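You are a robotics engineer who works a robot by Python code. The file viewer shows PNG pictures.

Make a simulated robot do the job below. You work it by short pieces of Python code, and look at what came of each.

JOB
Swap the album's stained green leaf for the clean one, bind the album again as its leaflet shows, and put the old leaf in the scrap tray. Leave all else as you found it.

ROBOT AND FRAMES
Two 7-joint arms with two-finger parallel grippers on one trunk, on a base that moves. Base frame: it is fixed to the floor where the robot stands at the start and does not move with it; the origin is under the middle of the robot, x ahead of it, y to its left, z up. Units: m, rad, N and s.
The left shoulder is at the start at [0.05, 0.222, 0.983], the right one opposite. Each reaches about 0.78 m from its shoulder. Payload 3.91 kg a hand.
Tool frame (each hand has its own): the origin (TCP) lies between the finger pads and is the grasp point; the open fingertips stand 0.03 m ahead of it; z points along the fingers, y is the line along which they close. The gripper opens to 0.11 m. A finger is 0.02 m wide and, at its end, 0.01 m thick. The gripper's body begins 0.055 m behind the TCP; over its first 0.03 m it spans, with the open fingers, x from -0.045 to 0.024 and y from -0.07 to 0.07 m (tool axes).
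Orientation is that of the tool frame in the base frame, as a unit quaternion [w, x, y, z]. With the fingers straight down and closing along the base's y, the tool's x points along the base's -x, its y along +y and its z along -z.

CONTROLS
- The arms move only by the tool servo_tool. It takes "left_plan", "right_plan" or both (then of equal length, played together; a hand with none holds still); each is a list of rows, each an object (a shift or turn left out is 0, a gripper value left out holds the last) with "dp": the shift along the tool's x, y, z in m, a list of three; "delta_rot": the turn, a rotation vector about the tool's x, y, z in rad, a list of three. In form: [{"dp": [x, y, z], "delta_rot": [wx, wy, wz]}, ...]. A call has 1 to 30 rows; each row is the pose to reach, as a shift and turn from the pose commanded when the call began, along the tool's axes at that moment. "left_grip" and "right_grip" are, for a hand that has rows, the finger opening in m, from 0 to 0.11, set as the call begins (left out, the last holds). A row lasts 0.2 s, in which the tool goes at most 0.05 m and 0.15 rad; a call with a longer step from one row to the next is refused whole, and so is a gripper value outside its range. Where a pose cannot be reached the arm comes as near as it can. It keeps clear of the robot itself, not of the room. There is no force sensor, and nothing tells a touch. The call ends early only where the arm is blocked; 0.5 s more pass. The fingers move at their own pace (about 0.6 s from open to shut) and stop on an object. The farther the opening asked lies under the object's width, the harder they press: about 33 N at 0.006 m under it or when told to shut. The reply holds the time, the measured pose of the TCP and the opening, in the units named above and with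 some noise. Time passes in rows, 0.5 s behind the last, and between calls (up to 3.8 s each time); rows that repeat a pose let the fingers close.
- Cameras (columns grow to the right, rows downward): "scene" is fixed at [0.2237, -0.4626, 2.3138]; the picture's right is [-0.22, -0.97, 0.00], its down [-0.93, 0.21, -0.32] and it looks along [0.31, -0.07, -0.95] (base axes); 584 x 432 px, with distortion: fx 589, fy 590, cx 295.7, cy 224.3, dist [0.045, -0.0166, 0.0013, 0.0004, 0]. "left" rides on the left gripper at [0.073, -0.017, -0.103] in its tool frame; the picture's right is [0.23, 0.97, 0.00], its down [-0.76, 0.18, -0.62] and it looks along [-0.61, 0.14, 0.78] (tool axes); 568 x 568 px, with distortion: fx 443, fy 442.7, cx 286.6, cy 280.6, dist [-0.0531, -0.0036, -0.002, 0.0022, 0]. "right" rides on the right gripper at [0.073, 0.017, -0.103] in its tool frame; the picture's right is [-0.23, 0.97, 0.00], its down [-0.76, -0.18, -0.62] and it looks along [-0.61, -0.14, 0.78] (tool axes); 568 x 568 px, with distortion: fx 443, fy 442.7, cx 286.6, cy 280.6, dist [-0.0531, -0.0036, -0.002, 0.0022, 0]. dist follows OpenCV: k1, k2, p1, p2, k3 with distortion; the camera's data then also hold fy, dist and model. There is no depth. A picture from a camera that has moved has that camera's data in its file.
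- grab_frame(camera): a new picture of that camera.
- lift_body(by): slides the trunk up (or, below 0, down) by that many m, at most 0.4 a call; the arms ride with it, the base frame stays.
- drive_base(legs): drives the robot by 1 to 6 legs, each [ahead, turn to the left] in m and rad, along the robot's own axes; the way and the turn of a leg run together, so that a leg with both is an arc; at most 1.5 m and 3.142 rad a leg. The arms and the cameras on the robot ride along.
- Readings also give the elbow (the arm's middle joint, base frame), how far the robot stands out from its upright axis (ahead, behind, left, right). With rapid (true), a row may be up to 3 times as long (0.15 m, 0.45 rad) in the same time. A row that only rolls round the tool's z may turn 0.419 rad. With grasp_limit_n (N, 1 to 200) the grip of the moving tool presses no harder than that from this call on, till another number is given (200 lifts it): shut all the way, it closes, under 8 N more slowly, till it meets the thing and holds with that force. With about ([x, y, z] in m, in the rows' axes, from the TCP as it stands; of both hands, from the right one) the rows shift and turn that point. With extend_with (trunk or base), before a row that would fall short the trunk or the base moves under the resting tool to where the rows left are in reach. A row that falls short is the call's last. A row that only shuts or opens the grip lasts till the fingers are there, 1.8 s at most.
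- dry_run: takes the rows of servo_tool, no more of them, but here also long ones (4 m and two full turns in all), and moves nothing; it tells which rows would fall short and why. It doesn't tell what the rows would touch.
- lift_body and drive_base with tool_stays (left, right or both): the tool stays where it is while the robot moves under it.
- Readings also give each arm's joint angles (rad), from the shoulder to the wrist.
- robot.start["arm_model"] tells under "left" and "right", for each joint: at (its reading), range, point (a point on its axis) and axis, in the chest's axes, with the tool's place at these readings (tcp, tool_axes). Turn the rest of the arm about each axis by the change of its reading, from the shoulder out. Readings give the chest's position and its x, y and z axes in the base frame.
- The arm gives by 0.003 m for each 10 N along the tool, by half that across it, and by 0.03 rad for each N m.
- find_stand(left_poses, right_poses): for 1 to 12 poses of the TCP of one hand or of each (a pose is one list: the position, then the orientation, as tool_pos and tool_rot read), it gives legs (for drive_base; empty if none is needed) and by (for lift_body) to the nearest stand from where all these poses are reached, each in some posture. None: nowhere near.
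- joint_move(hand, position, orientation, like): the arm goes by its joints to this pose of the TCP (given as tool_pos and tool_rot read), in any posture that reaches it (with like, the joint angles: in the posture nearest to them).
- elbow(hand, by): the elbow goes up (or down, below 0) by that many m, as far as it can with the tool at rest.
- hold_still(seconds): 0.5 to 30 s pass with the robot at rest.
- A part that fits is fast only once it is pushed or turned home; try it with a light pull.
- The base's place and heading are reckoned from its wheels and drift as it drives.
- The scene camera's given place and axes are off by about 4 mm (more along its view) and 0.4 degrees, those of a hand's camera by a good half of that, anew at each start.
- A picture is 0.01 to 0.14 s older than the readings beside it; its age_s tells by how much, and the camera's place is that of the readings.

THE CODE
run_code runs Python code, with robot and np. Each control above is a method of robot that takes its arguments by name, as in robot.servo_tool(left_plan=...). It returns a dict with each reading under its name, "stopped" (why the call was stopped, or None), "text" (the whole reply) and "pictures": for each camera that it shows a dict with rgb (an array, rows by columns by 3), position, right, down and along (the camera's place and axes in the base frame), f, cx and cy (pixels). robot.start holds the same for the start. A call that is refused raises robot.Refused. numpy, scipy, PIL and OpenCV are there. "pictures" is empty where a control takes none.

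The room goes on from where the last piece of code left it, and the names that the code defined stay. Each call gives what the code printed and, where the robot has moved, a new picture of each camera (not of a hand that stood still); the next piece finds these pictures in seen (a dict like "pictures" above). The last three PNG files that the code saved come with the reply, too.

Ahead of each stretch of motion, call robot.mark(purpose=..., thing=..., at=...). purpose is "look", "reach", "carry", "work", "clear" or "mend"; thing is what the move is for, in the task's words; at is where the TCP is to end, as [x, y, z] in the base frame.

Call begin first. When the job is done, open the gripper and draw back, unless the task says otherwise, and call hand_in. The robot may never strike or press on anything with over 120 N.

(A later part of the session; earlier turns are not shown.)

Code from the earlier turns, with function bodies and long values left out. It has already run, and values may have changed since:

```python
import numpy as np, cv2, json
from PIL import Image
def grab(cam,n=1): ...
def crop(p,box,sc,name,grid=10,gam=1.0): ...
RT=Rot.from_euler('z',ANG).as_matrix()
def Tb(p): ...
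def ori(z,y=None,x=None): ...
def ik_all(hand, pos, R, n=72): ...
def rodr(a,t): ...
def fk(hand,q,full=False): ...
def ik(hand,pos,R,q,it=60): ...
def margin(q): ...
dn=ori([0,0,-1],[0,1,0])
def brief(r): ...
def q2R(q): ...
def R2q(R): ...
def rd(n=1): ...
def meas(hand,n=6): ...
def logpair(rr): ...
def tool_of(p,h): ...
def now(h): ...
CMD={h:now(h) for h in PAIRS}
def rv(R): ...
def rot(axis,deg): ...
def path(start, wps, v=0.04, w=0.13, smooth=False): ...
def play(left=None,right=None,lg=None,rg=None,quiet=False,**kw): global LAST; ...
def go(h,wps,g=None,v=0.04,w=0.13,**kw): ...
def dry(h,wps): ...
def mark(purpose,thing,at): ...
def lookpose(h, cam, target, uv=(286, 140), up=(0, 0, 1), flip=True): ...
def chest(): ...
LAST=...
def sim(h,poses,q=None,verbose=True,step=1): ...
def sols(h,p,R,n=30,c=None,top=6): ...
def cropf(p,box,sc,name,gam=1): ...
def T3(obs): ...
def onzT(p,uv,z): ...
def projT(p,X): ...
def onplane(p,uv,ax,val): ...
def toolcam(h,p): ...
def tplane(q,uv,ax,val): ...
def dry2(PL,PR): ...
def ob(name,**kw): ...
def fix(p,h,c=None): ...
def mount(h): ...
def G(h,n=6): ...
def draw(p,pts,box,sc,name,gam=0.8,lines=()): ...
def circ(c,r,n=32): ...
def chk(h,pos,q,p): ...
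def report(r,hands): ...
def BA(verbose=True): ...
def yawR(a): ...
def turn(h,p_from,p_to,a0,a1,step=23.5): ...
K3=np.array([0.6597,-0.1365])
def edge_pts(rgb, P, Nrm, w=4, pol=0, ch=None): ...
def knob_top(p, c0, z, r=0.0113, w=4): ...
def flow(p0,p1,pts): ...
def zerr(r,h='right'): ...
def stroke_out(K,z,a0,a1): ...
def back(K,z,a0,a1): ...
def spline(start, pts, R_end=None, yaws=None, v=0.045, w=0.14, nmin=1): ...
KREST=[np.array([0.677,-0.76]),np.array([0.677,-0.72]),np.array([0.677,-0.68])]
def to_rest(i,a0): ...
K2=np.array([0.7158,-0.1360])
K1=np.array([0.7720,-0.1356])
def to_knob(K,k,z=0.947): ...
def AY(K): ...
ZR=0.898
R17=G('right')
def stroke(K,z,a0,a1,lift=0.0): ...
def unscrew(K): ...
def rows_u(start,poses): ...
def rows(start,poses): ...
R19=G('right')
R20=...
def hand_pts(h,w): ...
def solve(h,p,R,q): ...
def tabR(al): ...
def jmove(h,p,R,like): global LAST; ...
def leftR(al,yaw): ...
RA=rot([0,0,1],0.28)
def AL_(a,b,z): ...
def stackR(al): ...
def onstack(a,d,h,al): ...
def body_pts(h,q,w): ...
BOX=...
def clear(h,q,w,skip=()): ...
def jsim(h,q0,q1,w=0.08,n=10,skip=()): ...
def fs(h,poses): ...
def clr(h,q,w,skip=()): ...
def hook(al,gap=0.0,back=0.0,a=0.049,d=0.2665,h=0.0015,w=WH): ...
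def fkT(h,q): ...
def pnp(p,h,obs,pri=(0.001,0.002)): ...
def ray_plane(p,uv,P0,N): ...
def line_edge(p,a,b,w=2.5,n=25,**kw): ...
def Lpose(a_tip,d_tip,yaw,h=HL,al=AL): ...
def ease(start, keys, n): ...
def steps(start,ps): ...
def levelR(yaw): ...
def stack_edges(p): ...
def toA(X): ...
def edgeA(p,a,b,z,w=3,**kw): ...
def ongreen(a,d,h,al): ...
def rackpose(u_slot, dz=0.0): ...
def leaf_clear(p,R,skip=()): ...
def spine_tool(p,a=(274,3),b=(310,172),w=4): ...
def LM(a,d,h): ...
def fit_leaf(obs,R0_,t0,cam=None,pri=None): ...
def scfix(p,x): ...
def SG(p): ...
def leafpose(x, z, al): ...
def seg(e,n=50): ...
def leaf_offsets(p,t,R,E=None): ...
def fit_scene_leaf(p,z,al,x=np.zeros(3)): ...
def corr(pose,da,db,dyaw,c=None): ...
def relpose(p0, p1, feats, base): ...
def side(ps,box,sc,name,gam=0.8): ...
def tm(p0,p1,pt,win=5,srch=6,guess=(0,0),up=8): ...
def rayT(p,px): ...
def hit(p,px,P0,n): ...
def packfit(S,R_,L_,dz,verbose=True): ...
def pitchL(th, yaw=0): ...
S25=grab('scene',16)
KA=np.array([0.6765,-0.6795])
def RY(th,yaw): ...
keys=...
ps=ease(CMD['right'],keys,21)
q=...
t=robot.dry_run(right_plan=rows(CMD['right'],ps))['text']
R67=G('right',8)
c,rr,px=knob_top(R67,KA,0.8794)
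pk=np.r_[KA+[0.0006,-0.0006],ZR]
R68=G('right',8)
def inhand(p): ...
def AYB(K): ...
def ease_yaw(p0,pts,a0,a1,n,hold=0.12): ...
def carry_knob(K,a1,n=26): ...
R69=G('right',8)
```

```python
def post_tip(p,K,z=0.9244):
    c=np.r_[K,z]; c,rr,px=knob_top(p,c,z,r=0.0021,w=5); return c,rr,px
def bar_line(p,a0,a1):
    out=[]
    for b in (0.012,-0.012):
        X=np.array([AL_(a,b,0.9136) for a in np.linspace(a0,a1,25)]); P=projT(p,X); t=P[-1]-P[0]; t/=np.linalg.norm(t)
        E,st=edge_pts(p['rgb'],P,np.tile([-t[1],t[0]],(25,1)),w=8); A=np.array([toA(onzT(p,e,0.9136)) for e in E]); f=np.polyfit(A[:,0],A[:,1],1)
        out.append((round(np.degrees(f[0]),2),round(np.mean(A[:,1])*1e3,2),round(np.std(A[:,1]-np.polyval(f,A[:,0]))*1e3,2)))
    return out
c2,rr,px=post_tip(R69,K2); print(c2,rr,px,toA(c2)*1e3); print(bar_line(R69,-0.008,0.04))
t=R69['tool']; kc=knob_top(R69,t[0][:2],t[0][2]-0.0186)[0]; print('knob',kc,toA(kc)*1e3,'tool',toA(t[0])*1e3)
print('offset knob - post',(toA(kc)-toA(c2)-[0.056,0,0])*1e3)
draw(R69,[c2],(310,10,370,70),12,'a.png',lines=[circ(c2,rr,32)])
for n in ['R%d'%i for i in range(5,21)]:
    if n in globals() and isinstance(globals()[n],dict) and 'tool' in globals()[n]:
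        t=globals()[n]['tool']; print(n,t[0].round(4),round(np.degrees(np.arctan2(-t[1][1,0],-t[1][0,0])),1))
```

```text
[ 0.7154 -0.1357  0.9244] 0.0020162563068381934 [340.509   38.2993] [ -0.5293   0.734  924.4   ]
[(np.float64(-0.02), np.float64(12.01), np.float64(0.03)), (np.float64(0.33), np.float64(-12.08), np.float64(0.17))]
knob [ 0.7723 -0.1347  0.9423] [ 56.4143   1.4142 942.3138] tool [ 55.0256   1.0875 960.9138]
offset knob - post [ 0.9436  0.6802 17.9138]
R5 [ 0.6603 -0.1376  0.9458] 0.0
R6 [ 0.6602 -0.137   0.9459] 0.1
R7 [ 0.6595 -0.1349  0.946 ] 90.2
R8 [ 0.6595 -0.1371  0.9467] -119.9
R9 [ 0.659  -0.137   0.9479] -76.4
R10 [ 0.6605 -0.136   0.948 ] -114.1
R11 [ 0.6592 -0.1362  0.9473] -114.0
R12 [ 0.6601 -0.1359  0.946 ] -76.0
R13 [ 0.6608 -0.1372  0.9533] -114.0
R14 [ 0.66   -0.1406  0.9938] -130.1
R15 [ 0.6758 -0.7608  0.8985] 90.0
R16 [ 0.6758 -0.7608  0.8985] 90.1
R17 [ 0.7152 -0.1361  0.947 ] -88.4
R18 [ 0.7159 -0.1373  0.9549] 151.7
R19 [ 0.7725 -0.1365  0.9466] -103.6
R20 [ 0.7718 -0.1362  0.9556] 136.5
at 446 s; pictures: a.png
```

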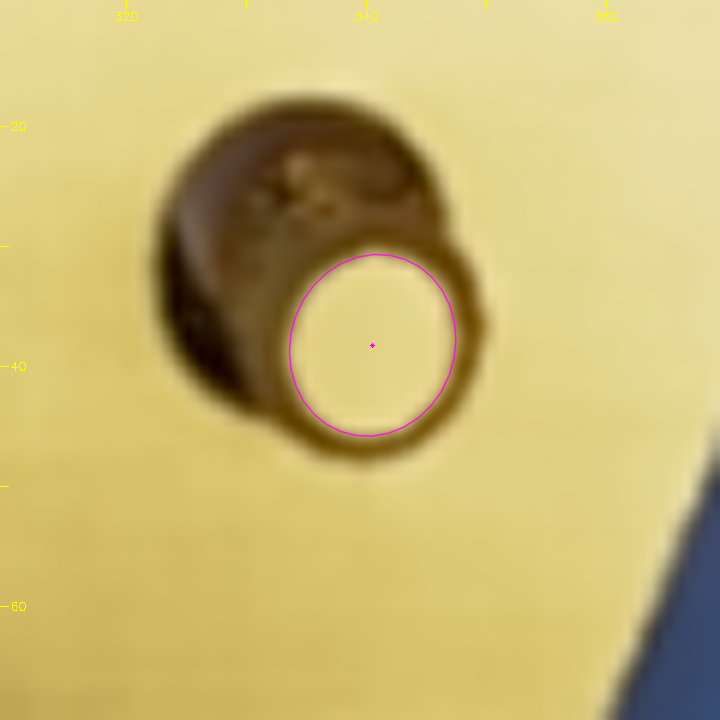

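```python
KK=K1+[-0.0005,-0.0005]
r=play(right=ease(CMD['right'],[(np.r_[KK,0.958],yawR(394)),(np.r_[KK,0.9505],yawR(398))],6))
R70=G('right',8); print(inhand(R70),zerr(r)); c2,rr,px=post_tip(R70,K2); print(toA(c2)*1e3,rr,toA(R70['tool'][0])*1e3)
```

```text
t=447.5
 right cmd [ 0.7715 -0.1361  0.9505] err pic [ 0.7  0.2 -1. ] rd [ 0.6 -0.4 -0.4] rot [-0.1 -0.1 -0.1] open 0.0258 q [ 1.5  -0.27 -1.53  0.73 -1.66  1.56 -2.79]
(array([-1.42, -0.41, 18.6 ]), np.float64(11.21), array([281.7, 230.1])) -0.0006852084380293277
[  0.3778  -0.0216 924.4   ] 0.002008299542311041 [ 56.317    0.178  949.5296]
at 447 s; pictures: scene, right
```

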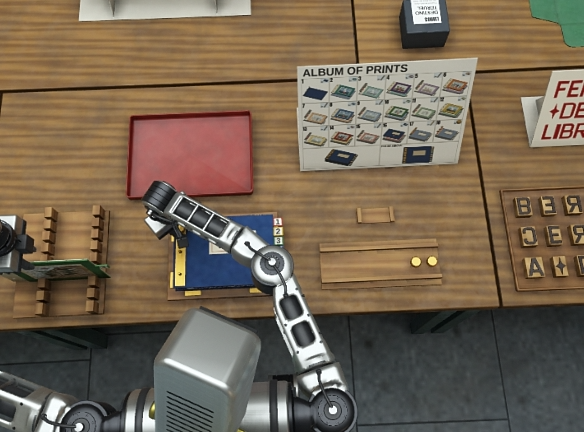

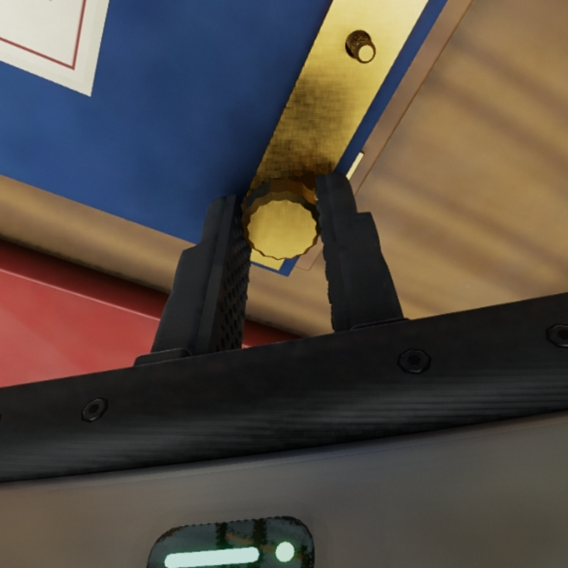

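```python
def cw(K,z0,z1,a0,a1,step=23.5,g=0.012,pre=1):
    ps=[(np.r_[K,z0],yawR(a0))]*pre+turn('right',np.r_[K,z0],np.r_[K,z1],a0,a1,step)
    r=play(right=ps,rg=g,quiet=True); R_=RT.T@q2R(r['right_tool_rot'])
    print('t %.1f zerr %.1f open %.4f j7 %.2f yaw lag %.2f'%(r['time'],zerr(r)*1e3,r['right_opening'],r['right_joint angles'][6],np.degrees(rv(R_@CMD['right'][1].T))[2])); return r
mark('work','first knob',np.r_[KK,0.947])
r=cw(KK,0.9492,0.9483,398,76)
R71=G('right',8); print(inhand(R71),R71['tool'][0])
side([R70,R71],(235,170,330,275),6,'a.png')
```

```text
t 450.8 zerr 0.5 open 0.0258 j7 2.84 yaw lag -0.14
(array([-1.47, -0.44, 18.6 ]), np.float64(11.21), array([281.7, 230.2])) [ 0.7716 -0.1352  0.9493]
at 451 s; pictures: scene, right, a.png
```

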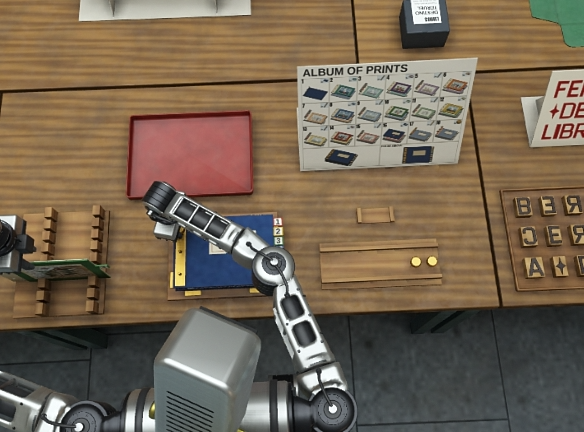

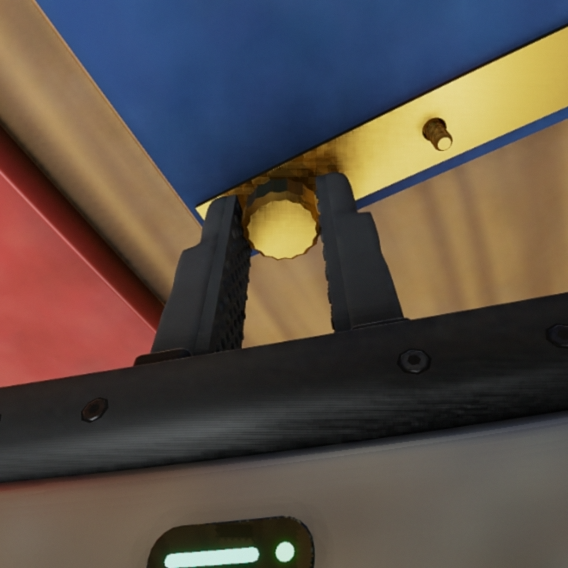

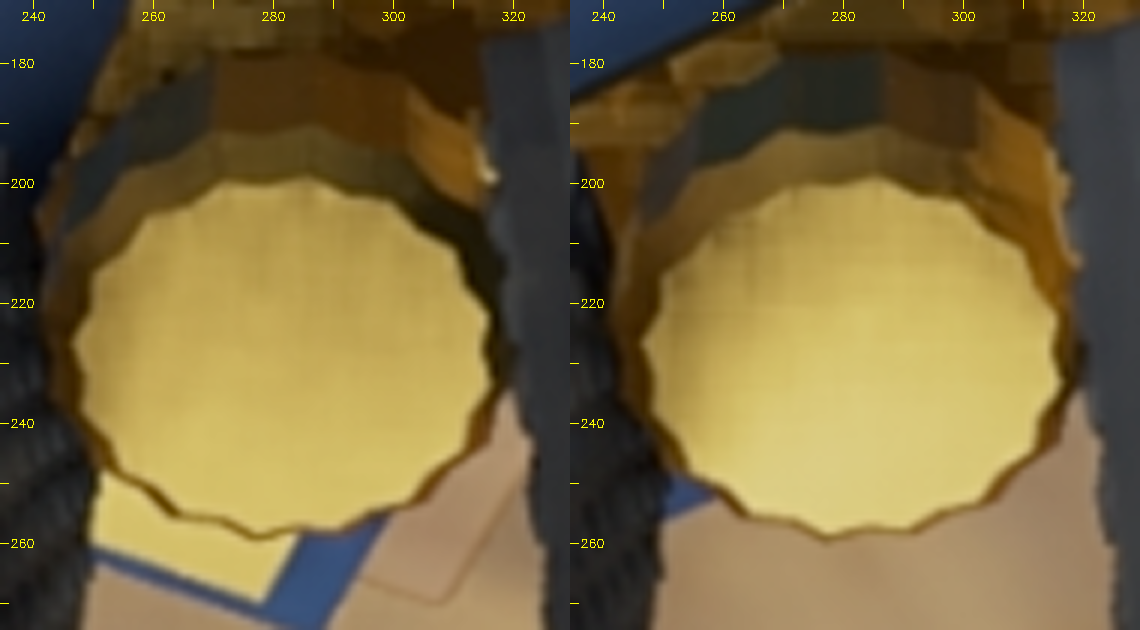

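```python
def knob_h(p,K,Kn,bare=True):
    # height of the knob's top on the post at K, from a neighbour (bare post or seated knob) at Kn
    cn=post_tip(p,Kn)[0] if bare else knob_top(p,Kn,0.9284)[0]
    ax=cn[:2]+RA[:2,0]*np.round((K[0]-Kn[0])/0.056)*0.056
    c0,r0,_=knob_top(p,K,0.930); cam=Tb(p['position']); d=c0-cam
    s=((ax-cam[:2])@d[:2])/(d[:2]@d[:2]); c=cam+s*d
    return round((c[2]-0.9284)*1e3,2),round(r0*s*1e3,2),((c[:2]-ax)*1e3).round(2)
def flutes(p,K,z=0.930):
    c,r0,_=knob_top(p,K,z); n=160; th=np.arange(n)*2*np.pi/n; X=c+r0*np.c_[np.cos(th),np.sin(th),0*th]
    P=projT(p,X); Nn=P-projT(p,c); Nn/=np.linalg.norm(Nn,axis=1)[:,None]
    E,st=edge_pts(p['rgb'],P,Nn,w=2.5,pol=-1); Q=np.array([onzT(p,e,z)-c for e in E]); rr=np.clip(np.hypot(Q[:,0],Q[:,1])-r0,-5e-4,5e-4)
    F=np.fft.rfft(rr); k=10+np.argmax(np.abs(F[10:25])); return k,round(-np.degrees(np.angle(F[k]))/k,1)
print('held, start',knob_h(R70,K1,K2),flutes(R70,K1,0.9315),' after 1',knob_h(R71,K1,K2),flutes(R71,K1,0.931))
r=back(KK,0.949,76,398)
R72=G('right',8); print(knob_h(R72,K1,K2),flutes(R72,K1),R72['tool'][0],inhand(R72))
```

```text
held, start (np.float64(4.97), np.float64(11.0), array([-0.04,  0.09])) (np.int64(16), np.float64(-5.1))  after 1 (np.float64(4.43), np.float64(11.02), array([ 0.16, -0.08])) (np.int64(16), np.float64(10.5))
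(np.float64(4.57), np.float64(11.01), array([-0.,  0.])) (np.int64(16), np.float64(10.4)) [ 0.7707 -0.1356  0.9487] (array([-2.16, -0.58, 18.59]), np.float64(11.27), array([281.7, 232.1]))
at 454 s; pictures: scene, right
```

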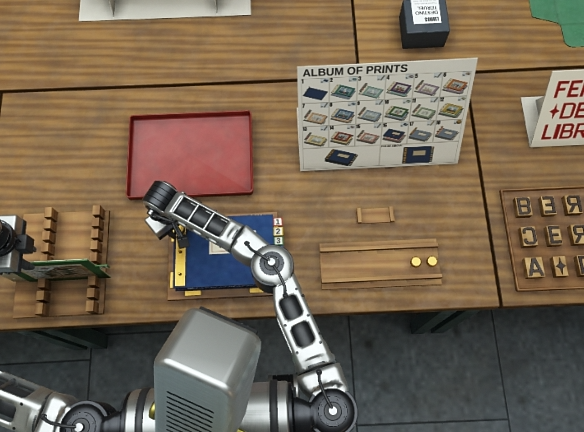

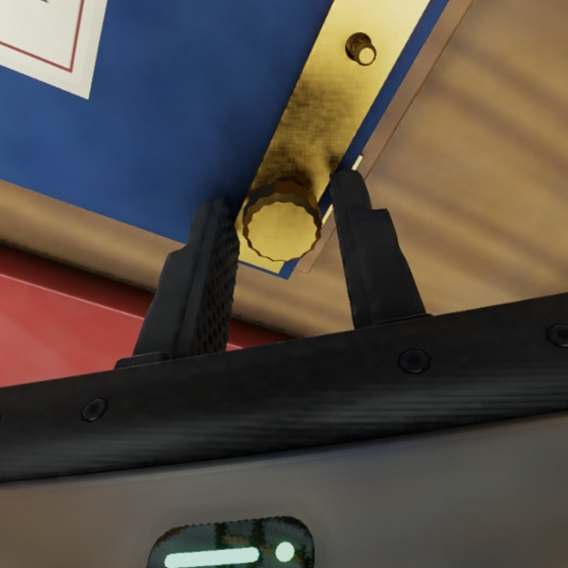

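```python
for n,K,Kn,bare in [('R19',K1,K2,True),('R20',K1,K2,True),('R17',K2,K3,True),('R17',K2,K1,False),('R18',K2,K1,False),('R7',K3,K2,False),('R8',K3,K2,False),('R9',K3,K2,False),('R10',K3,K2,False),('R11',K3,K2,False),('R12',K3,K2,False),('R13',K3,K2,False)]:
    p=globals()[n]
    try: print(n,projT(p,np.r_[Kn,0.9244]).round(),knob_h(p,K,Kn,bare),flutes(p,K))
    except Exception as e: print(n,e)
Image.fromarray(np.hstack([R19['rgb'],R20['rgb'],R17['rgb']])).save('a.png')
```

```text
R19 [[146. 281.]] (np.float64(1.22), np.float64(10.98), array([-0.01,  0.  ])) (np.int64(16), np.float64(0.1))
R20 [[401. 277.]] (np.float64(6.84), np.float64(11.54), array([0.11, 0.07])) (np.int64(14), np.float64(-12.5))
R17 [[128. 251.]] (np.float64(0.91), np.float64(11.04), array([ 0.11, -0.02])) (np.int64(16), np.float64(0.2))
R17 [[455. 189.]] (np.float64(0.48), np.float64(11.08), array([-0.58,  0.12])) (np.int64(16), np.float64(0.2))
R18 [[150.  89.]] (np.float64(3.21), np.float64(11.07), array([-0.05, -0.05])) (np.int64(12), np.float64(11.7))
R7 [[126. 253.]] (np.float64(-0.24), np.float64(11.12), array([-0.47,  0.12])) (np.int64(16), np.float64(-0.4))
R8 [[422. 103.]] (np.float64(2.08), np.float64(10.66), array([-0.42,  0.42])) (np.int64(16), np.float64(-8.1))
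R9 [[451. 218.]] (np.float64(0.67), np.float64(11.15), array([-0.65,  0.  ])) (np.int64(16), np.float64(-8.3))
R10 [[432. 120.]] (np.float64(2.62), np.float64(10.82), array([-0.32,  0.25])) (np.int64(15), np.float64(7.4))
R11 [[437. 118.]] (np.float64(2.31), np.float64(10.85), array([-0.03,  0.03])) (np.int64(16), np.float64(-1.1))
R12 [[447. 225.]] (np.float64(1.7), np.float64(10.97), array([0.02, 0.  ])) (np.int64(16), np.float64(-1.1))
R13 [[425. 112.]] (np.float64(2.15), np.float64(11.35), array([-0.32,  0.25])) (np.int64(10), np.float64(-4.6))
at 454 s; pictures: a.png
```

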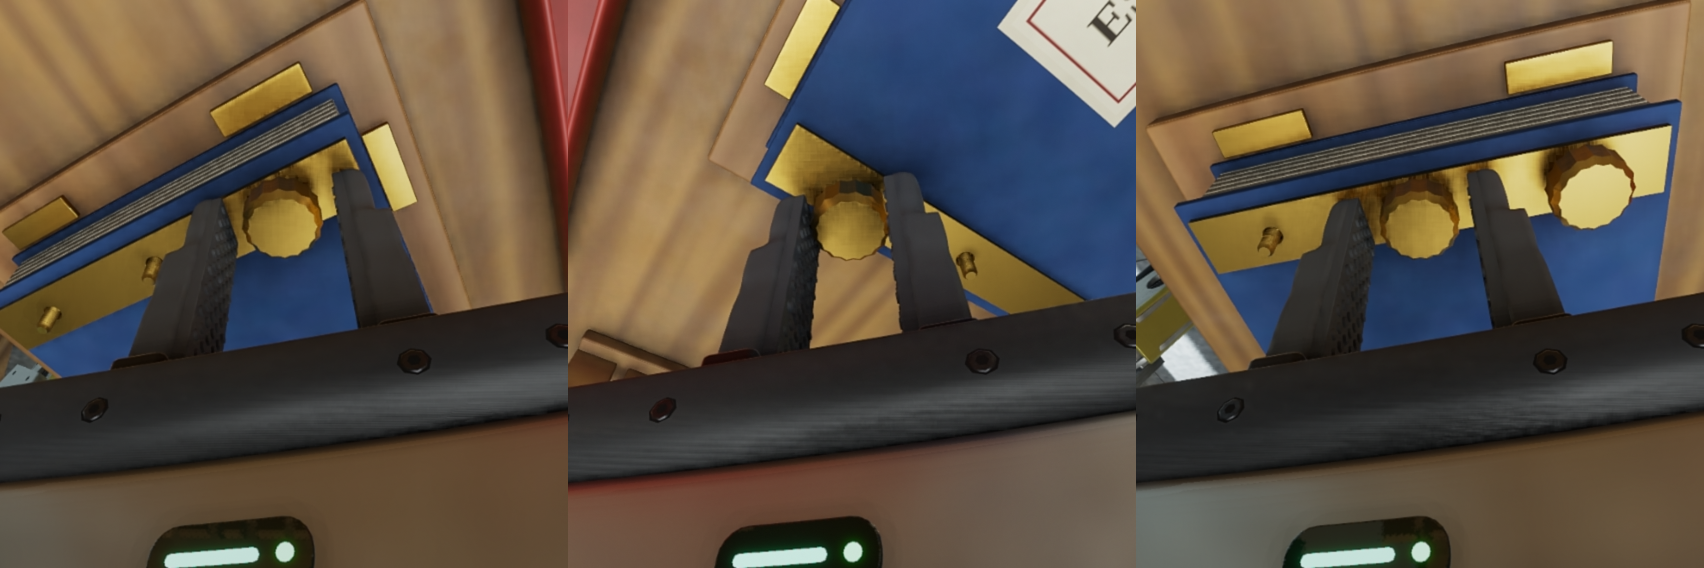

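```python
KK=K1+[0.0,-0.0004]
for i,z in enumerate((0.9495,0.9487)):
    cw(KK,z,z-0.001,398,76)
    back(KK,z-0.0008,76,398)
    p=G('right',8); print(knob_h(p,K1,K2),flutes(p,K1),inhand(p))
R73=p
```

```text
t 458.2 zerr -1.3 open 0.0254 j7 2.83 yaw lag -0.04
(np.float64(3.42), np.float64(11.01), array([-0.03,  0.07])) (np.int64(16), np.float64(3.3)) (array([-0.8 , -0.13, 18.6 ]), np.float64(11.17), array([282.1, 228.4]))
t 465.7 zerr 0.1 open 0.0253 j7 2.83 yaw lag -0.30
(np.float64(2.29), np.float64(11.0), array([ 0., -0.])) (np.int64(16), np.float64(-4.1)) (array([-1.  , -0.43, 18.6 ]), np.float64(11.19), array([281.4, 229. ]))
at 469 s; pictures: scene
```

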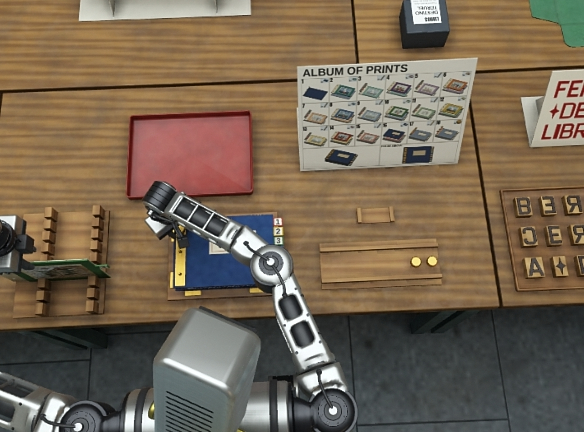

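```python
def cw(K,z0,z1,a0,a1,step=23.5,g=0.012,pre=1,**kw):
    ps=[(np.r_[K,z0],yawR(a0))]*pre+turn('right',np.r_[K,z0],np.r_[K,z1],a0,a1,step)
    r=play(right=ps,rg=g,quiet=True,**kw); R_=RT.T@q2R(r['right_tool_rot'])
    print('t %.1f zerr %.1f open %.4f j7 %.2f yaw lag %.2f'%(r['time'],zerr(r)*1e3,r['right_opening'],r['right_joint angles'][6],np.degrees(rv(R_@CMD['right'][1].T))[2])); return r
cw(KK,0.9479,0.9469,398,76,pre=2,grasp_limit_n=12)
p=G('right',8); print(knob_h(p,K1,K2),flutes(p,K1),inhand(p)); R74=p
print(bar_line(p,-0.008,0.03))
```

```text
t 473.6 zerr 0.1 open 0.0253 j7 2.83 yaw lag -0.04
(np.float64(1.77), np.float64(11.02), array([ 0.18, -0.09])) (np.int64(16), np.float64(-10.4)) (array([-1.5, -0.4, 18.6]), np.float64(11.18), array([281.8, 230.3]))
[(np.float64(-0.09), np.float64(13.08), np.float64(0.03)), (np.float64(-0.04), np.float64(-11.15), np.float64(0.03))]
at 474 s; pictures: scene, right
```

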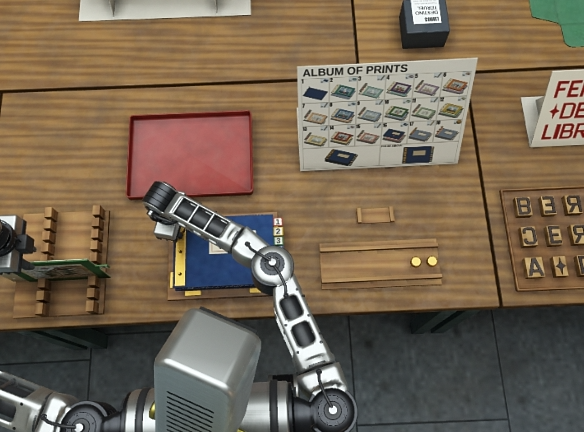

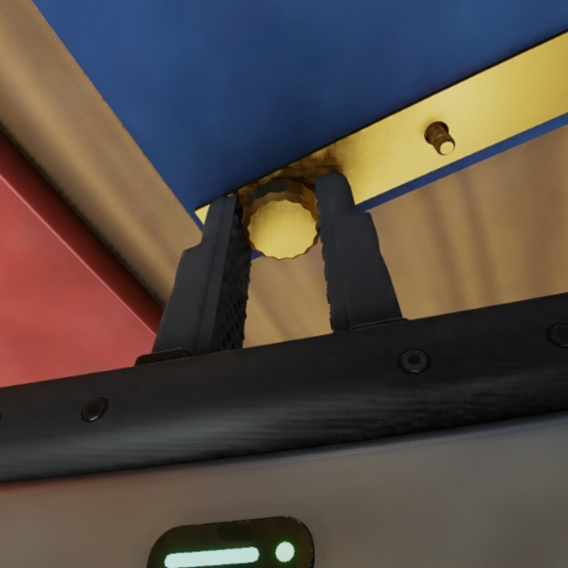

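```python
back(KK,0.9472,76,398)
p=G('right',8); print(knob_h(p,K1,K2),flutes(p,K1),inhand(p))
cw(KK,0.9472,0.9464,398,122,pre=2)
p=G('right',8); print(knob_h(p,K1,K2),flutes(p,K1),inhand(p)); R75=p
print('phase if it followed',(-10.4-276+11.25)%22.5-11.25)
```

```text
(np.float64(1.71), np.float64(11.02), array([ 0.07, -0.15])) (np.int64(16), np.float64(-10.6)) (array([-1.35, -0.45, 18.59]), np.float64(11.16), array([281.5, 230. ]))
t 481.5 zerr 0.1 open 0.0260 j7 2.03 yaw lag 0.12
(np.float64(0.82), np.float64(11.08), array([0.34, 0.11])) (np.int64(16), np.float64(-3.2)) (array([-0.49, -0.32, 18.6 ]), np.float64(11.14), array([281.3, 227.7]))
phase if it followed 6.100000000000023
at 481 s; pictures: scene, right
```

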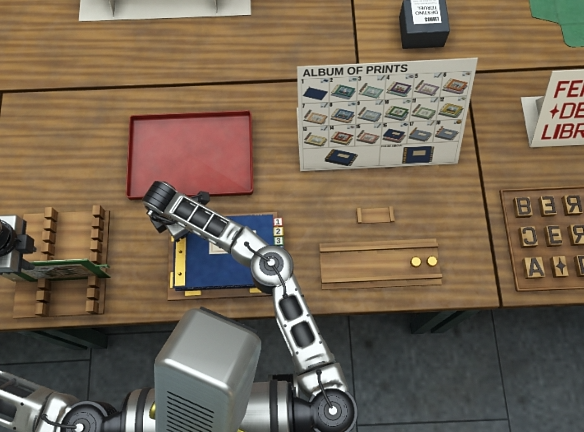

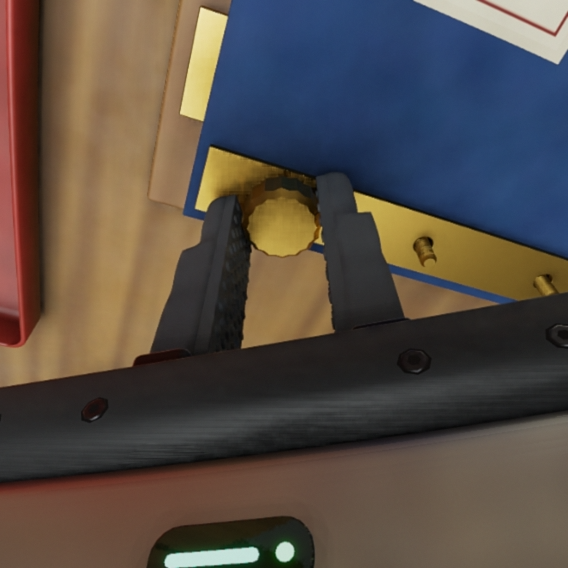

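```python
cw(KK,0.9464,0.9464,122,102,step=10,pre=2,grasp_limit_n=40)
p=G('right',8); print(knob_h(p,K1,K2),flutes(p,K1),inhand(p)); R76=p
S26=grab('scene',12); print([np.round(tm(S25,S26,pt,4,3)[0],2) for pt in [(277.5,259),(278,268),(192,292),(257,290),(180,273)]])
side([R75,R76],(235,170,330,275),6,'a.png')
```

```text
t 482.6 zerr -0.0 open 0.0248 j7 2.37 yaw lag 0.47
(np.float64(1.07), np.float64(11.03), array([ 0.21, -0.01])) (np.int64(16), np.float64(-6.8)) (array([-0.36, -0.35, 18.6 ]), np.float64(11.14), array([281.1, 227.4]))
[array([3.  , 2.25]), array([ 2.51, -2.29]), array([ 0.02, -0.01]), array([-3.  ,  0.12]), array([ 0.01, -0.09])]
at 483 s; pictures: scene, right, a.png
```

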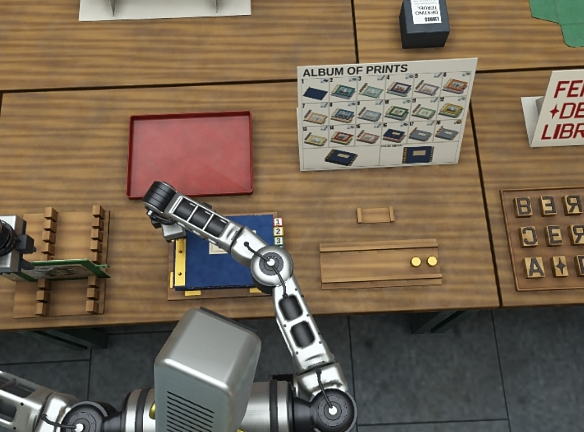

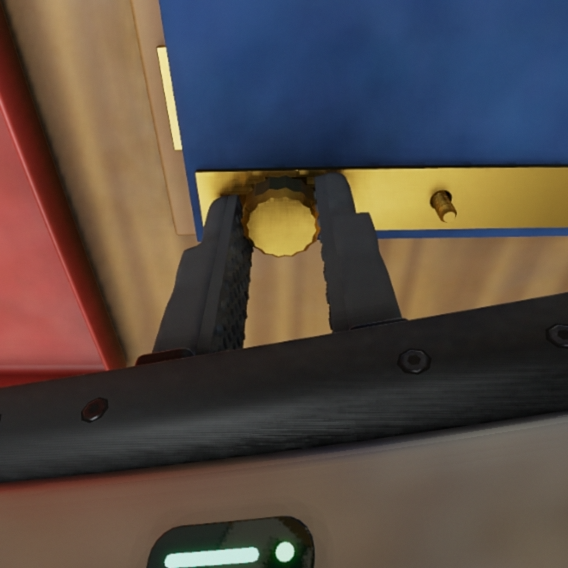

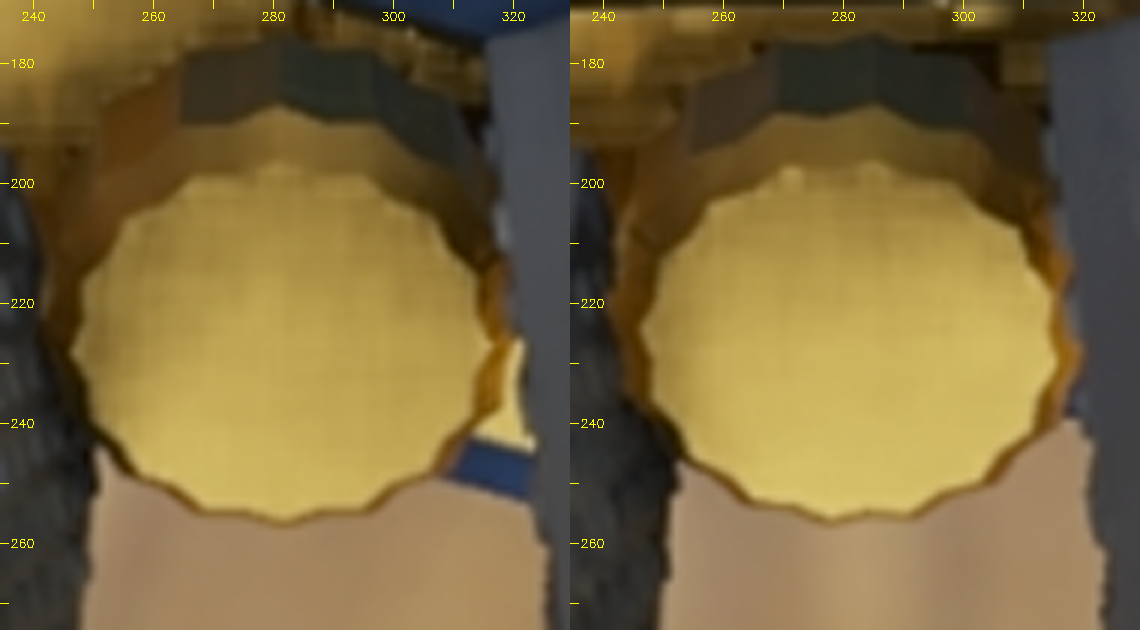

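```python
cw(KK,0.9464,0.9464,102,92,step=10,pre=0)
p=G('right',8); print(knob_h(p,K1,K2),flutes(p,K1),inhand(p)); R77=p
side([R76,R77],(235,170,330,275),6,'a.png')
```

```text
t 483.2 zerr -0.4 open 0.0256 j7 2.54 yaw lag 0.82
(np.float64(0.86), np.float64(11.0), array([-0.07,  0.01])) (np.int64(16), np.float64(-7.0)) (array([-0.36, -0.35, 18.6 ]), np.float64(11.15), array([281.1, 227.4]))
at 483 s; pictures: scene, right, a.png
```

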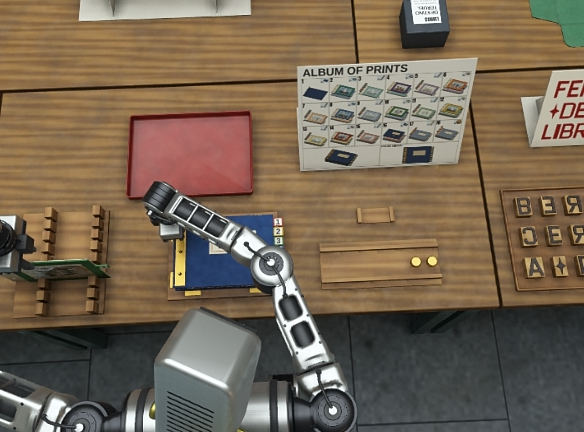

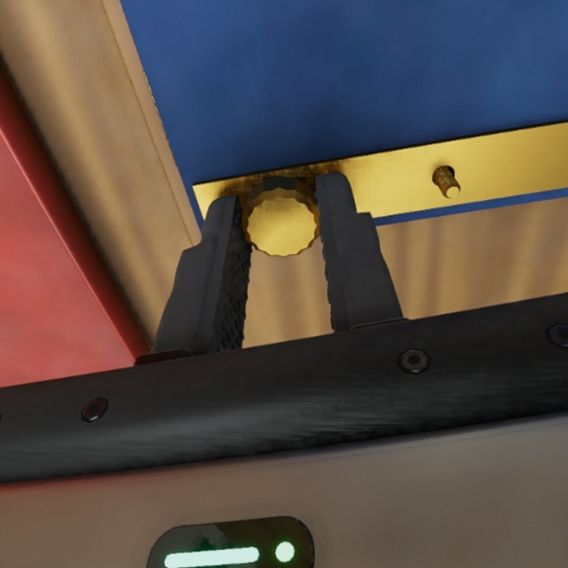

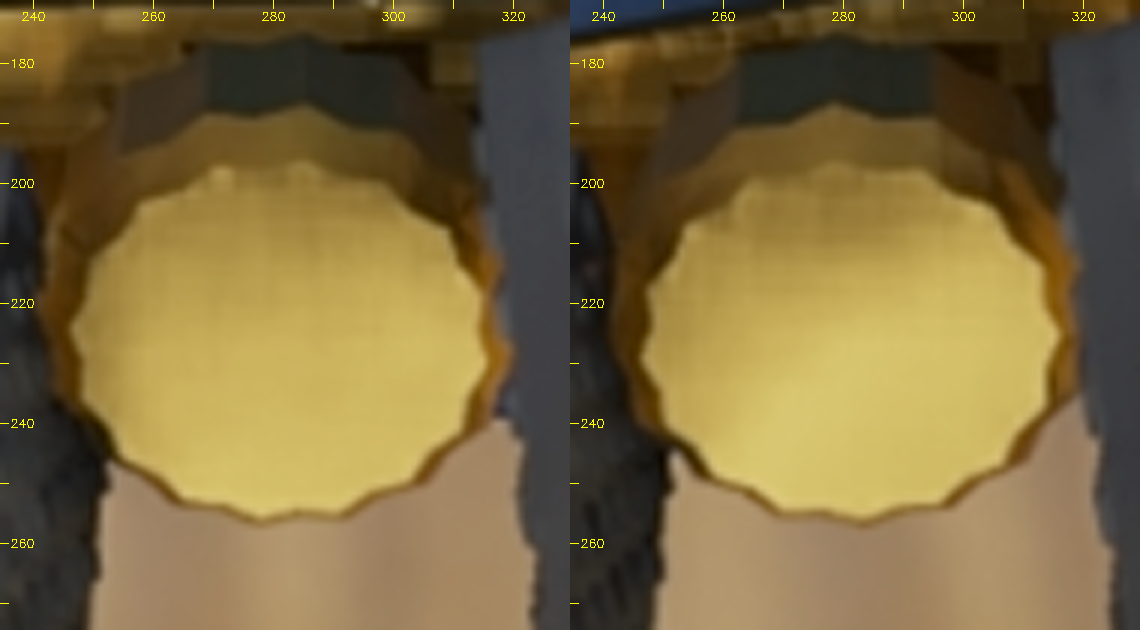

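```python
print(knob_top(R67,KREST[1],0.8794)[0]-knob_top(R67,KA,0.8794)[0])
def fetch(KB,a0,thing):
    p0=CMD['right'][0]
    mark('reach',thing,np.r_[KB,ZR])
    ps=[CMD['right']]+ease_yaw(p0,[p0+[0,0,0.028],[p0[0]-0.1*(p0[0]-KB[0]),-0.22,0.99],[KB[0]+0.1*(p0[0]-KB[0]),KB[1]+0.09,0.965],[KB[0],KB[1],0.928],[KB[0],KB[1],0.917]],a0,270,29,hold=0.06)
    print(steps(CMD['right'],ps)); t=robot.dry_run(right_plan=rows(CMD['right'],ps))['text']; assert 'short' not in t,t
    play(right=ps,rg=0.036)
    p=G('right',8); c,rr,px=knob_top(p,KB,0.8794); print(c,rr,px,(c-p['tool'][0])*1e3); return p,c-p['tool'][0]
KB=pk[:2]+(knob_top(R67,KREST[1],0.8794)[0]-knob_top(R67,KA,0.8794)[0])[:2]+[0,-0.0003]
R78,dB=fetch(KB,92,'second knob')
S27=grab('scene',12); crop(S27,(160,200,300,305),7,'a.png')
print([np.round(tm(S25,S27,pt,4,3)[0],2) for pt in [(277.5,259),(278,268),(192,292),(257,290),(180,273),(209,232),(255,251)]])
```

```text
[-0.0006 -0.0412  0.    ]
(np.float64(0.033413409725374536), np.float64(0.1556074088369659))
Traceback (most recent call last):
  File "code142", line 10, in <module>
    R78,dB=fetch(KB,92,'second knob')
           ~~~~~^^^^^^^^^^^^^^^^^^^^^
  File "code142", line 7, in fetch
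    play(right=ps,rg=0.036)
    ~~~~^^^^^^^^^^^^^^^^^^^
  File "code13", line 53, in play
    r=robot.servo_tool(**a); LAST=r; logpair(r)
Refused: row 13 steps farther than a row can; nothing moved
at 483 s; pictures: scene
```

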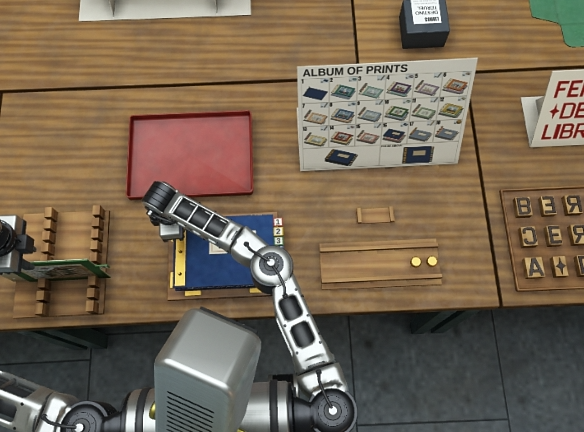

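```python
def ease_yaw(p0,pts,a0,a1,n,hold=0.12):
    ps=ease((np.array(p0),dn),[(np.array(p,float),dn) for p in pts],n)
    t=np.clip((np.arange(1,n+1)/n-hold)/(1-hold-0.06),0,1); s=t*t*(3-2*t)*0.25+t*0.75
    return [(p,yawR(a0+(a1-a0)*k)) for (p,_),k in zip(ps,s)]
R78,dB=fetch(KB,92,'second knob')
S27=grab('scene',12); crop(S27,(160,200,300,305),7,'a.png')
print([np.round(tm(S25,S27,pt,4,3)[0],2) for pt in [(277.5,259),(278,268),(192,292),(257,290),(180,273),(209,232),(255,251)]])
```

```text
(np.float64(0.033413409725374536), np.float64(0.13692890097512267))
t=489.7
 right cmd [ 0.6765 -0.7216  0.917 ] err pic [-0.3 -1.3  0.1] rd [-0.1  0.9 -0. ] rot [ 0.3  0.2 -0.2] open 0.0365 q [ 1.35  1.41 -1.48  1.6  -1.61  1.44 -1.36]
[ 0.6753 -0.7221  0.8794] 0.011129738335197085 [279.6792 197.5156] [ -0.8303   0.869  -37.6776]
[array([0.06, 0.09]), array([0.06, 0.12]), array([-0.01, -0.  ]), array([ 0.1 , -0.01]), array([-0.  , -0.06]), array([ 0.12, -0.01]), array([0.06, 0.01])]
at 490 s; pictures: scene, right, a.png
```

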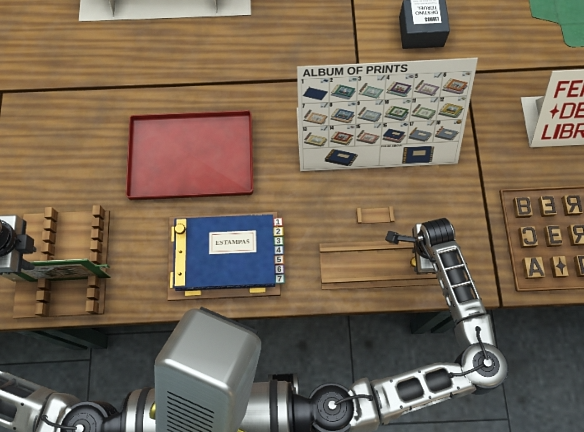

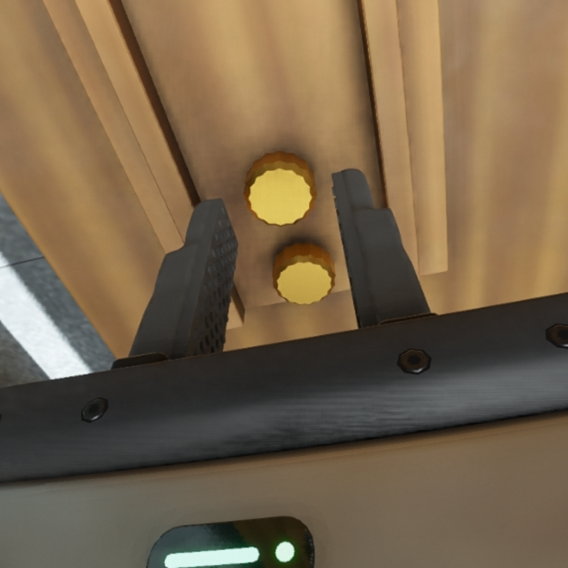

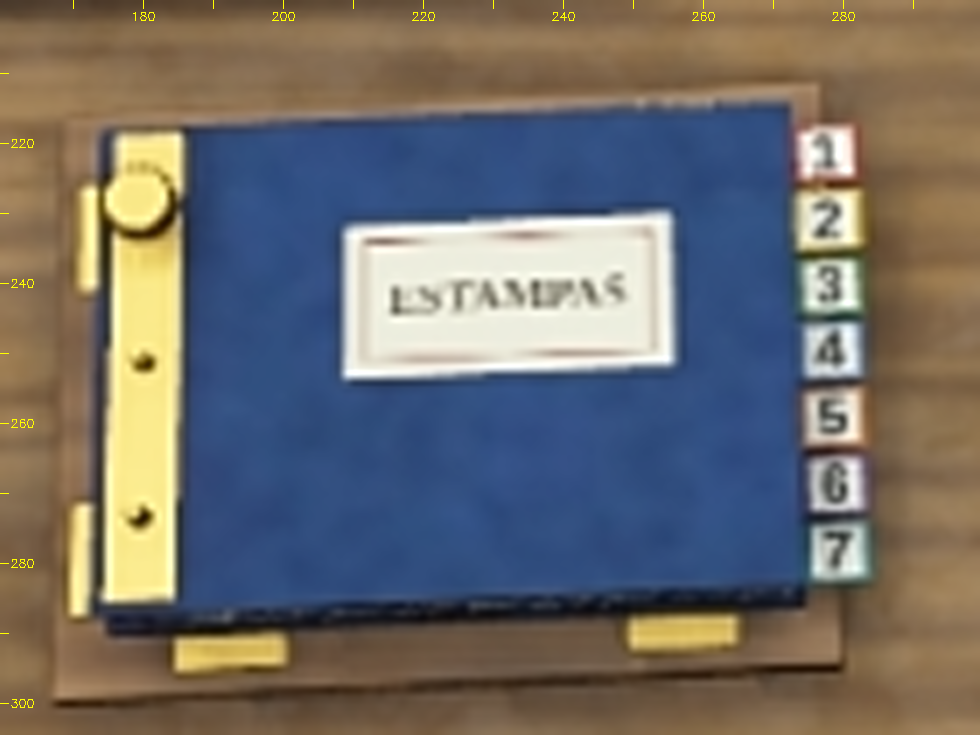

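```python
pk2=np.r_[KB+[-0.0007,0.0004],ZR]
play(right=ease(CMD['right'],[(pk2,yawR(270))],3),quiet=True)
r=play(right=[(pk2,yawR(270))]*2,rg=0.012)
p=G('right',8); print(inhand(p)); assert 0.024<r['right_opening']<0.027
mark('carry','second knob',np.r_[K2,0.951])
r=carry_knob(K2+[0,-0.0005],406,27)
R79=G('right',8); print(inhand(R79))
c2,rr,px=post_tip(R79,K3); print(rr,px,toA(c2)*1e3); print(bar_line(R79,-0.045,-0.018))
t=R79['tool']; kc=knob_top(R79,t[0][:2],t[0][2]-0.0176)[0]
print('offset knob - post',(toA(kc)-toA(c2)-[0.056,0,0])*1e3,'tool',(toA(t[0])-toA(c2)-[0.056,0,0])*1e3)
draw(R79,[c2],(int(px[0])-30,int(px[1])-30,int(px[0])+30,int(px[1])+30),8,'a.png',lines=[circ(c2,rr,32)])
```

```text
t=491.5
 right cmd [ 0.6758 -0.7212  0.898 ] err pic [-0.2 -1.5 -0.2] rd [ 1.1 -0.8  0.2] rot [0.2 0.1 0.1] open 0.0251 q [ 1.31  1.4  -1.5   1.6  -1.62  1.38 -1.36]
(array([-0.61, -0.4 , 18.6 ]), np.float64(11.16), array([281.2, 228.1]))
(np.float64(0.03804501110127281), np.float64(0.12057300085042125))
t=497.3
 right cmd [ 0.7158 -0.1365  0.9615] err pic [-0.8 -0.3  0.4] rd [-0.9 -0.1  0.9] rot [-0.  -0.   0.3] open 0.0251 q [ 1.49 -0.14 -1.49  1.13 -1.68  1.62 -2.67]
(array([-0.6 , -0.36, 18.6 ]), np.float64(11.18), array([281.3, 228. ]))
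0.0020039276450009268 [381.2619  61.5989] [-56.0898  -0.2141 924.4   ]
[(np.float64(-0.1), np.float64(11.22), np.float64(0.02)), (np.float64(-0.1), np.float64(-12.83), np.float64(0.09))]
offset knob - post [-0.6816 -0.3901 19.9361] tool [-0.839  -0.2306 37.5361]
at 497 s; pictures: scene, right, a.png
```

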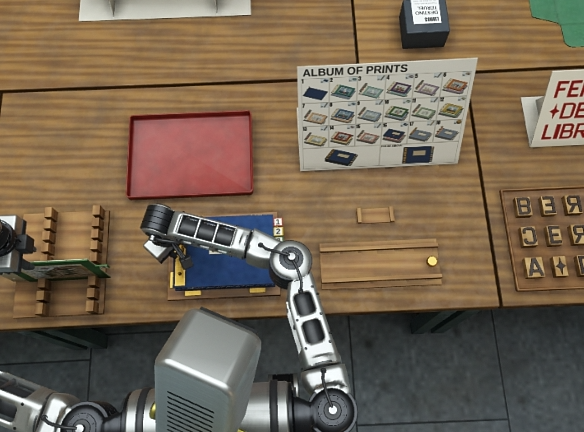

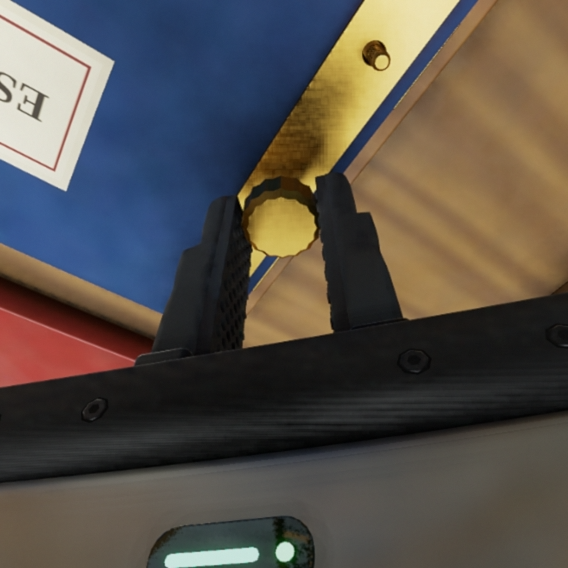

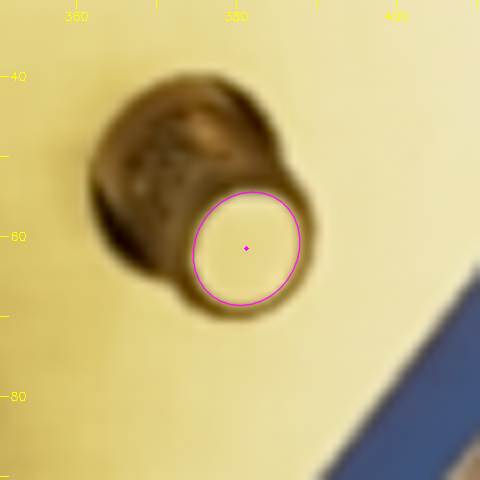

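```python
KK=K2+[0.0006,-0.0002]; A0,A1=414,92
r=play(right=ease(CMD['right'],[(np.r_[KK,0.958],yawR(409)),(np.r_[KK,0.9495],yawR(A0))],6))
p=G('right',8); h=knob_h(p,K2,K3); print(h,inhand(p)); assert zerr(r)<0.003 and h[0]<6.2
mark('work','second knob',np.r_[KK,0.947])
cw(KK,0.9490,0.9480,A0,A1,pre=0)
p=G('right',8); print(knob_h(p,K2,K3),flutes(p,K2),inhand(p))
```

```text
t=498.8
 right cmd [ 0.7164 -0.1362  0.9495] err pic [-0.4 -0.9  1.7] rd [ 0.4 -0.1  0.4] rot [ 0.1 -0.2  0.1] open 0.0251 q [ 1.53 -0.14 -1.57  1.12 -1.61  1.56 -2.8 ]
(np.float64(5.78), np.float64(11.06), array([ 0.17, -0.2 ])) (array([-0.64, -0.36, 18.6 ]), np.float64(11.2), array([281.3, 228.1]))
t 502.1 zerr 1.2 open 0.0251 j7 2.81 yaw lag -0.15
(np.float64(4.09), np.float64(11.06), array([ 0.21, -0.04])) (np.int64(16), np.float64(-9.4)) (array([-0.68, -0.41, 18.6 ]), np.float64(11.19), array([281.2, 228.2]))
at 502 s; pictures: scene, right
```

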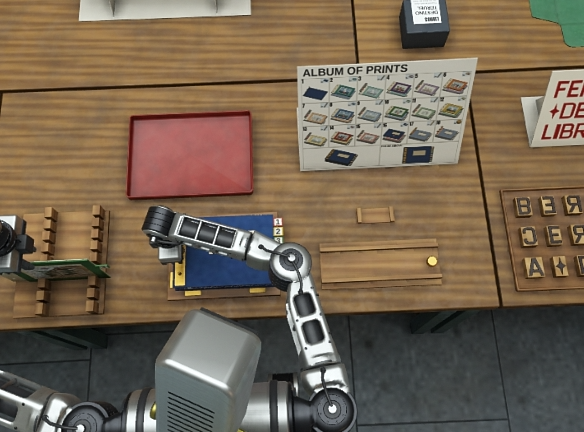

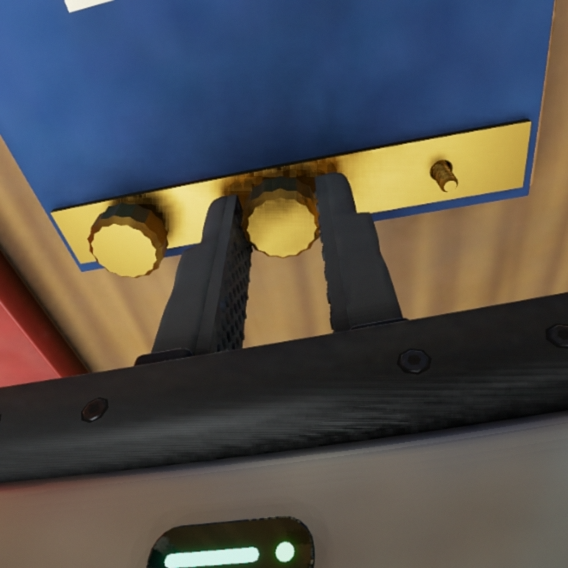

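```python
def rundown(K,Kn,bare,KK,A0,A1,zs):
    for z in zs:
        back(KK,z,A1,A0)
        cw(KK,z,z-0.0009,A0,A1)
        p=G('right',8); print('   ',knob_h(p,K,Kn,bare),flutes(p,K),inhand(p))
    return p
p=rundown(K2,K3,True,KK,A0,A1,(0.9490,0.9483,0.9476))
```

```text
t 509.5 zerr 0.7 open 0.0257 j7 2.81 yaw lag 0.17
    (np.float64(0.57), np.float64(12.64), array([ 0.14, -0.03])) (np.int64(13), np.float64(3.6)) (array([-1.99, -0.41, 18.59]), np.float64(11.19), array([282.1, 231.5]))
t 516.9 zerr 0.0 open 0.0259 j7 2.81 yaw lag 0.01
    (np.float64(2.33), np.float64(10.97), array([-0.05,  0.01])) (np.int64(16), np.float64(-0.7)) (array([-1.88, -0.43, 18.59]), np.float64(11.2), array([282. , 231.3]))
t 524.0 zerr 0.5 open 0.0254 j7 2.81 yaw lag 0.01
    (np.float64(1.44), np.float64(11.14), array([ 0.76, -0.16])) (np.int64(16), np.float64(-8.0)) (array([-1.82, -0.44, 18.6 ]), np.float64(11.2), array([281.9, 231.1]))
at 524 s; pictures: scene, right
```

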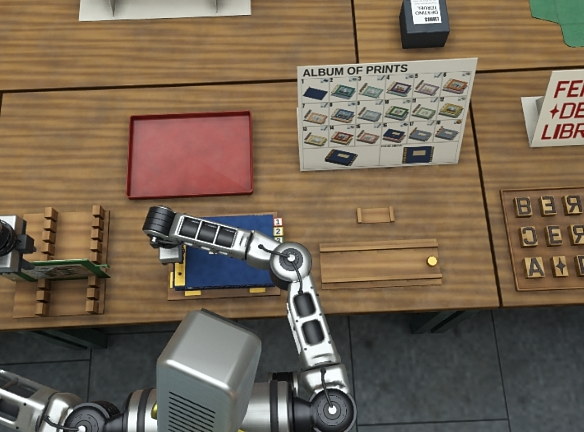

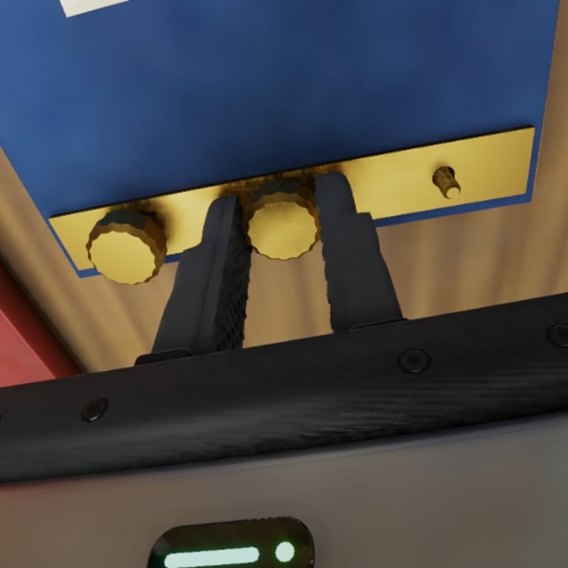

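```python
def finish(K,Kn,bare,KK,A0,A1,amount):
    back(KK,0.9472,A1,A0)
    p=G('right',8); f0=flutes(p,K)[1]; print('   ',knob_h(p,K,Kn,bare),f0)
    cw(KK,0.9472,0.9466,A0,A0-amount,pre=2,grasp_limit_n=12)
    p=G('right',8); f1=flutes(p,K,0.9294); print('   ',f1,'if it followed',round((f0-amount+11.25)%22.5-11.25,1),inhand(p))
    cw(KK,0.9466,0.9466,A0-amount,A0-amount-34,step=12,pre=2,grasp_limit_n=40)
    p=G('right',8); print('   ',flutes(p,K,0.9294),'if it followed',round((f1[1]-34+11.25)%22.5-11.25,1),inhand(p)); return p
R80=finish(K2,K3,True,KK,A0,A1,235); print(knob_h(R80,K2,K1,False))
```

```text
(np.float64(1.59), np.float64(11.04), array([ 0.05, -0.06])) -7.9
t 531.5 zerr 0.3 open 0.0252 j7 1.30 yaw lag -0.28
    (np.int64(11), np.float64(15.7)) if it followed 4.6 (array([ 0.43, -0.03, 18.6 ]), np.float64(11.72), array([281.5, 225.2]))
t 533.0 zerr 0.3 open 0.0258 j7 1.89 yaw lag 0.17
    (np.int64(16), np.float64(-6.7)) if it followed 4.2 (array([-0.31, -0.26, 18.6 ]), np.float64(11.05), array([281.4, 227.2]))
(np.float64(0.95), np.float64(10.96), array([-0.31, -0.27]))
at 533 s; pictures: scene, right
```

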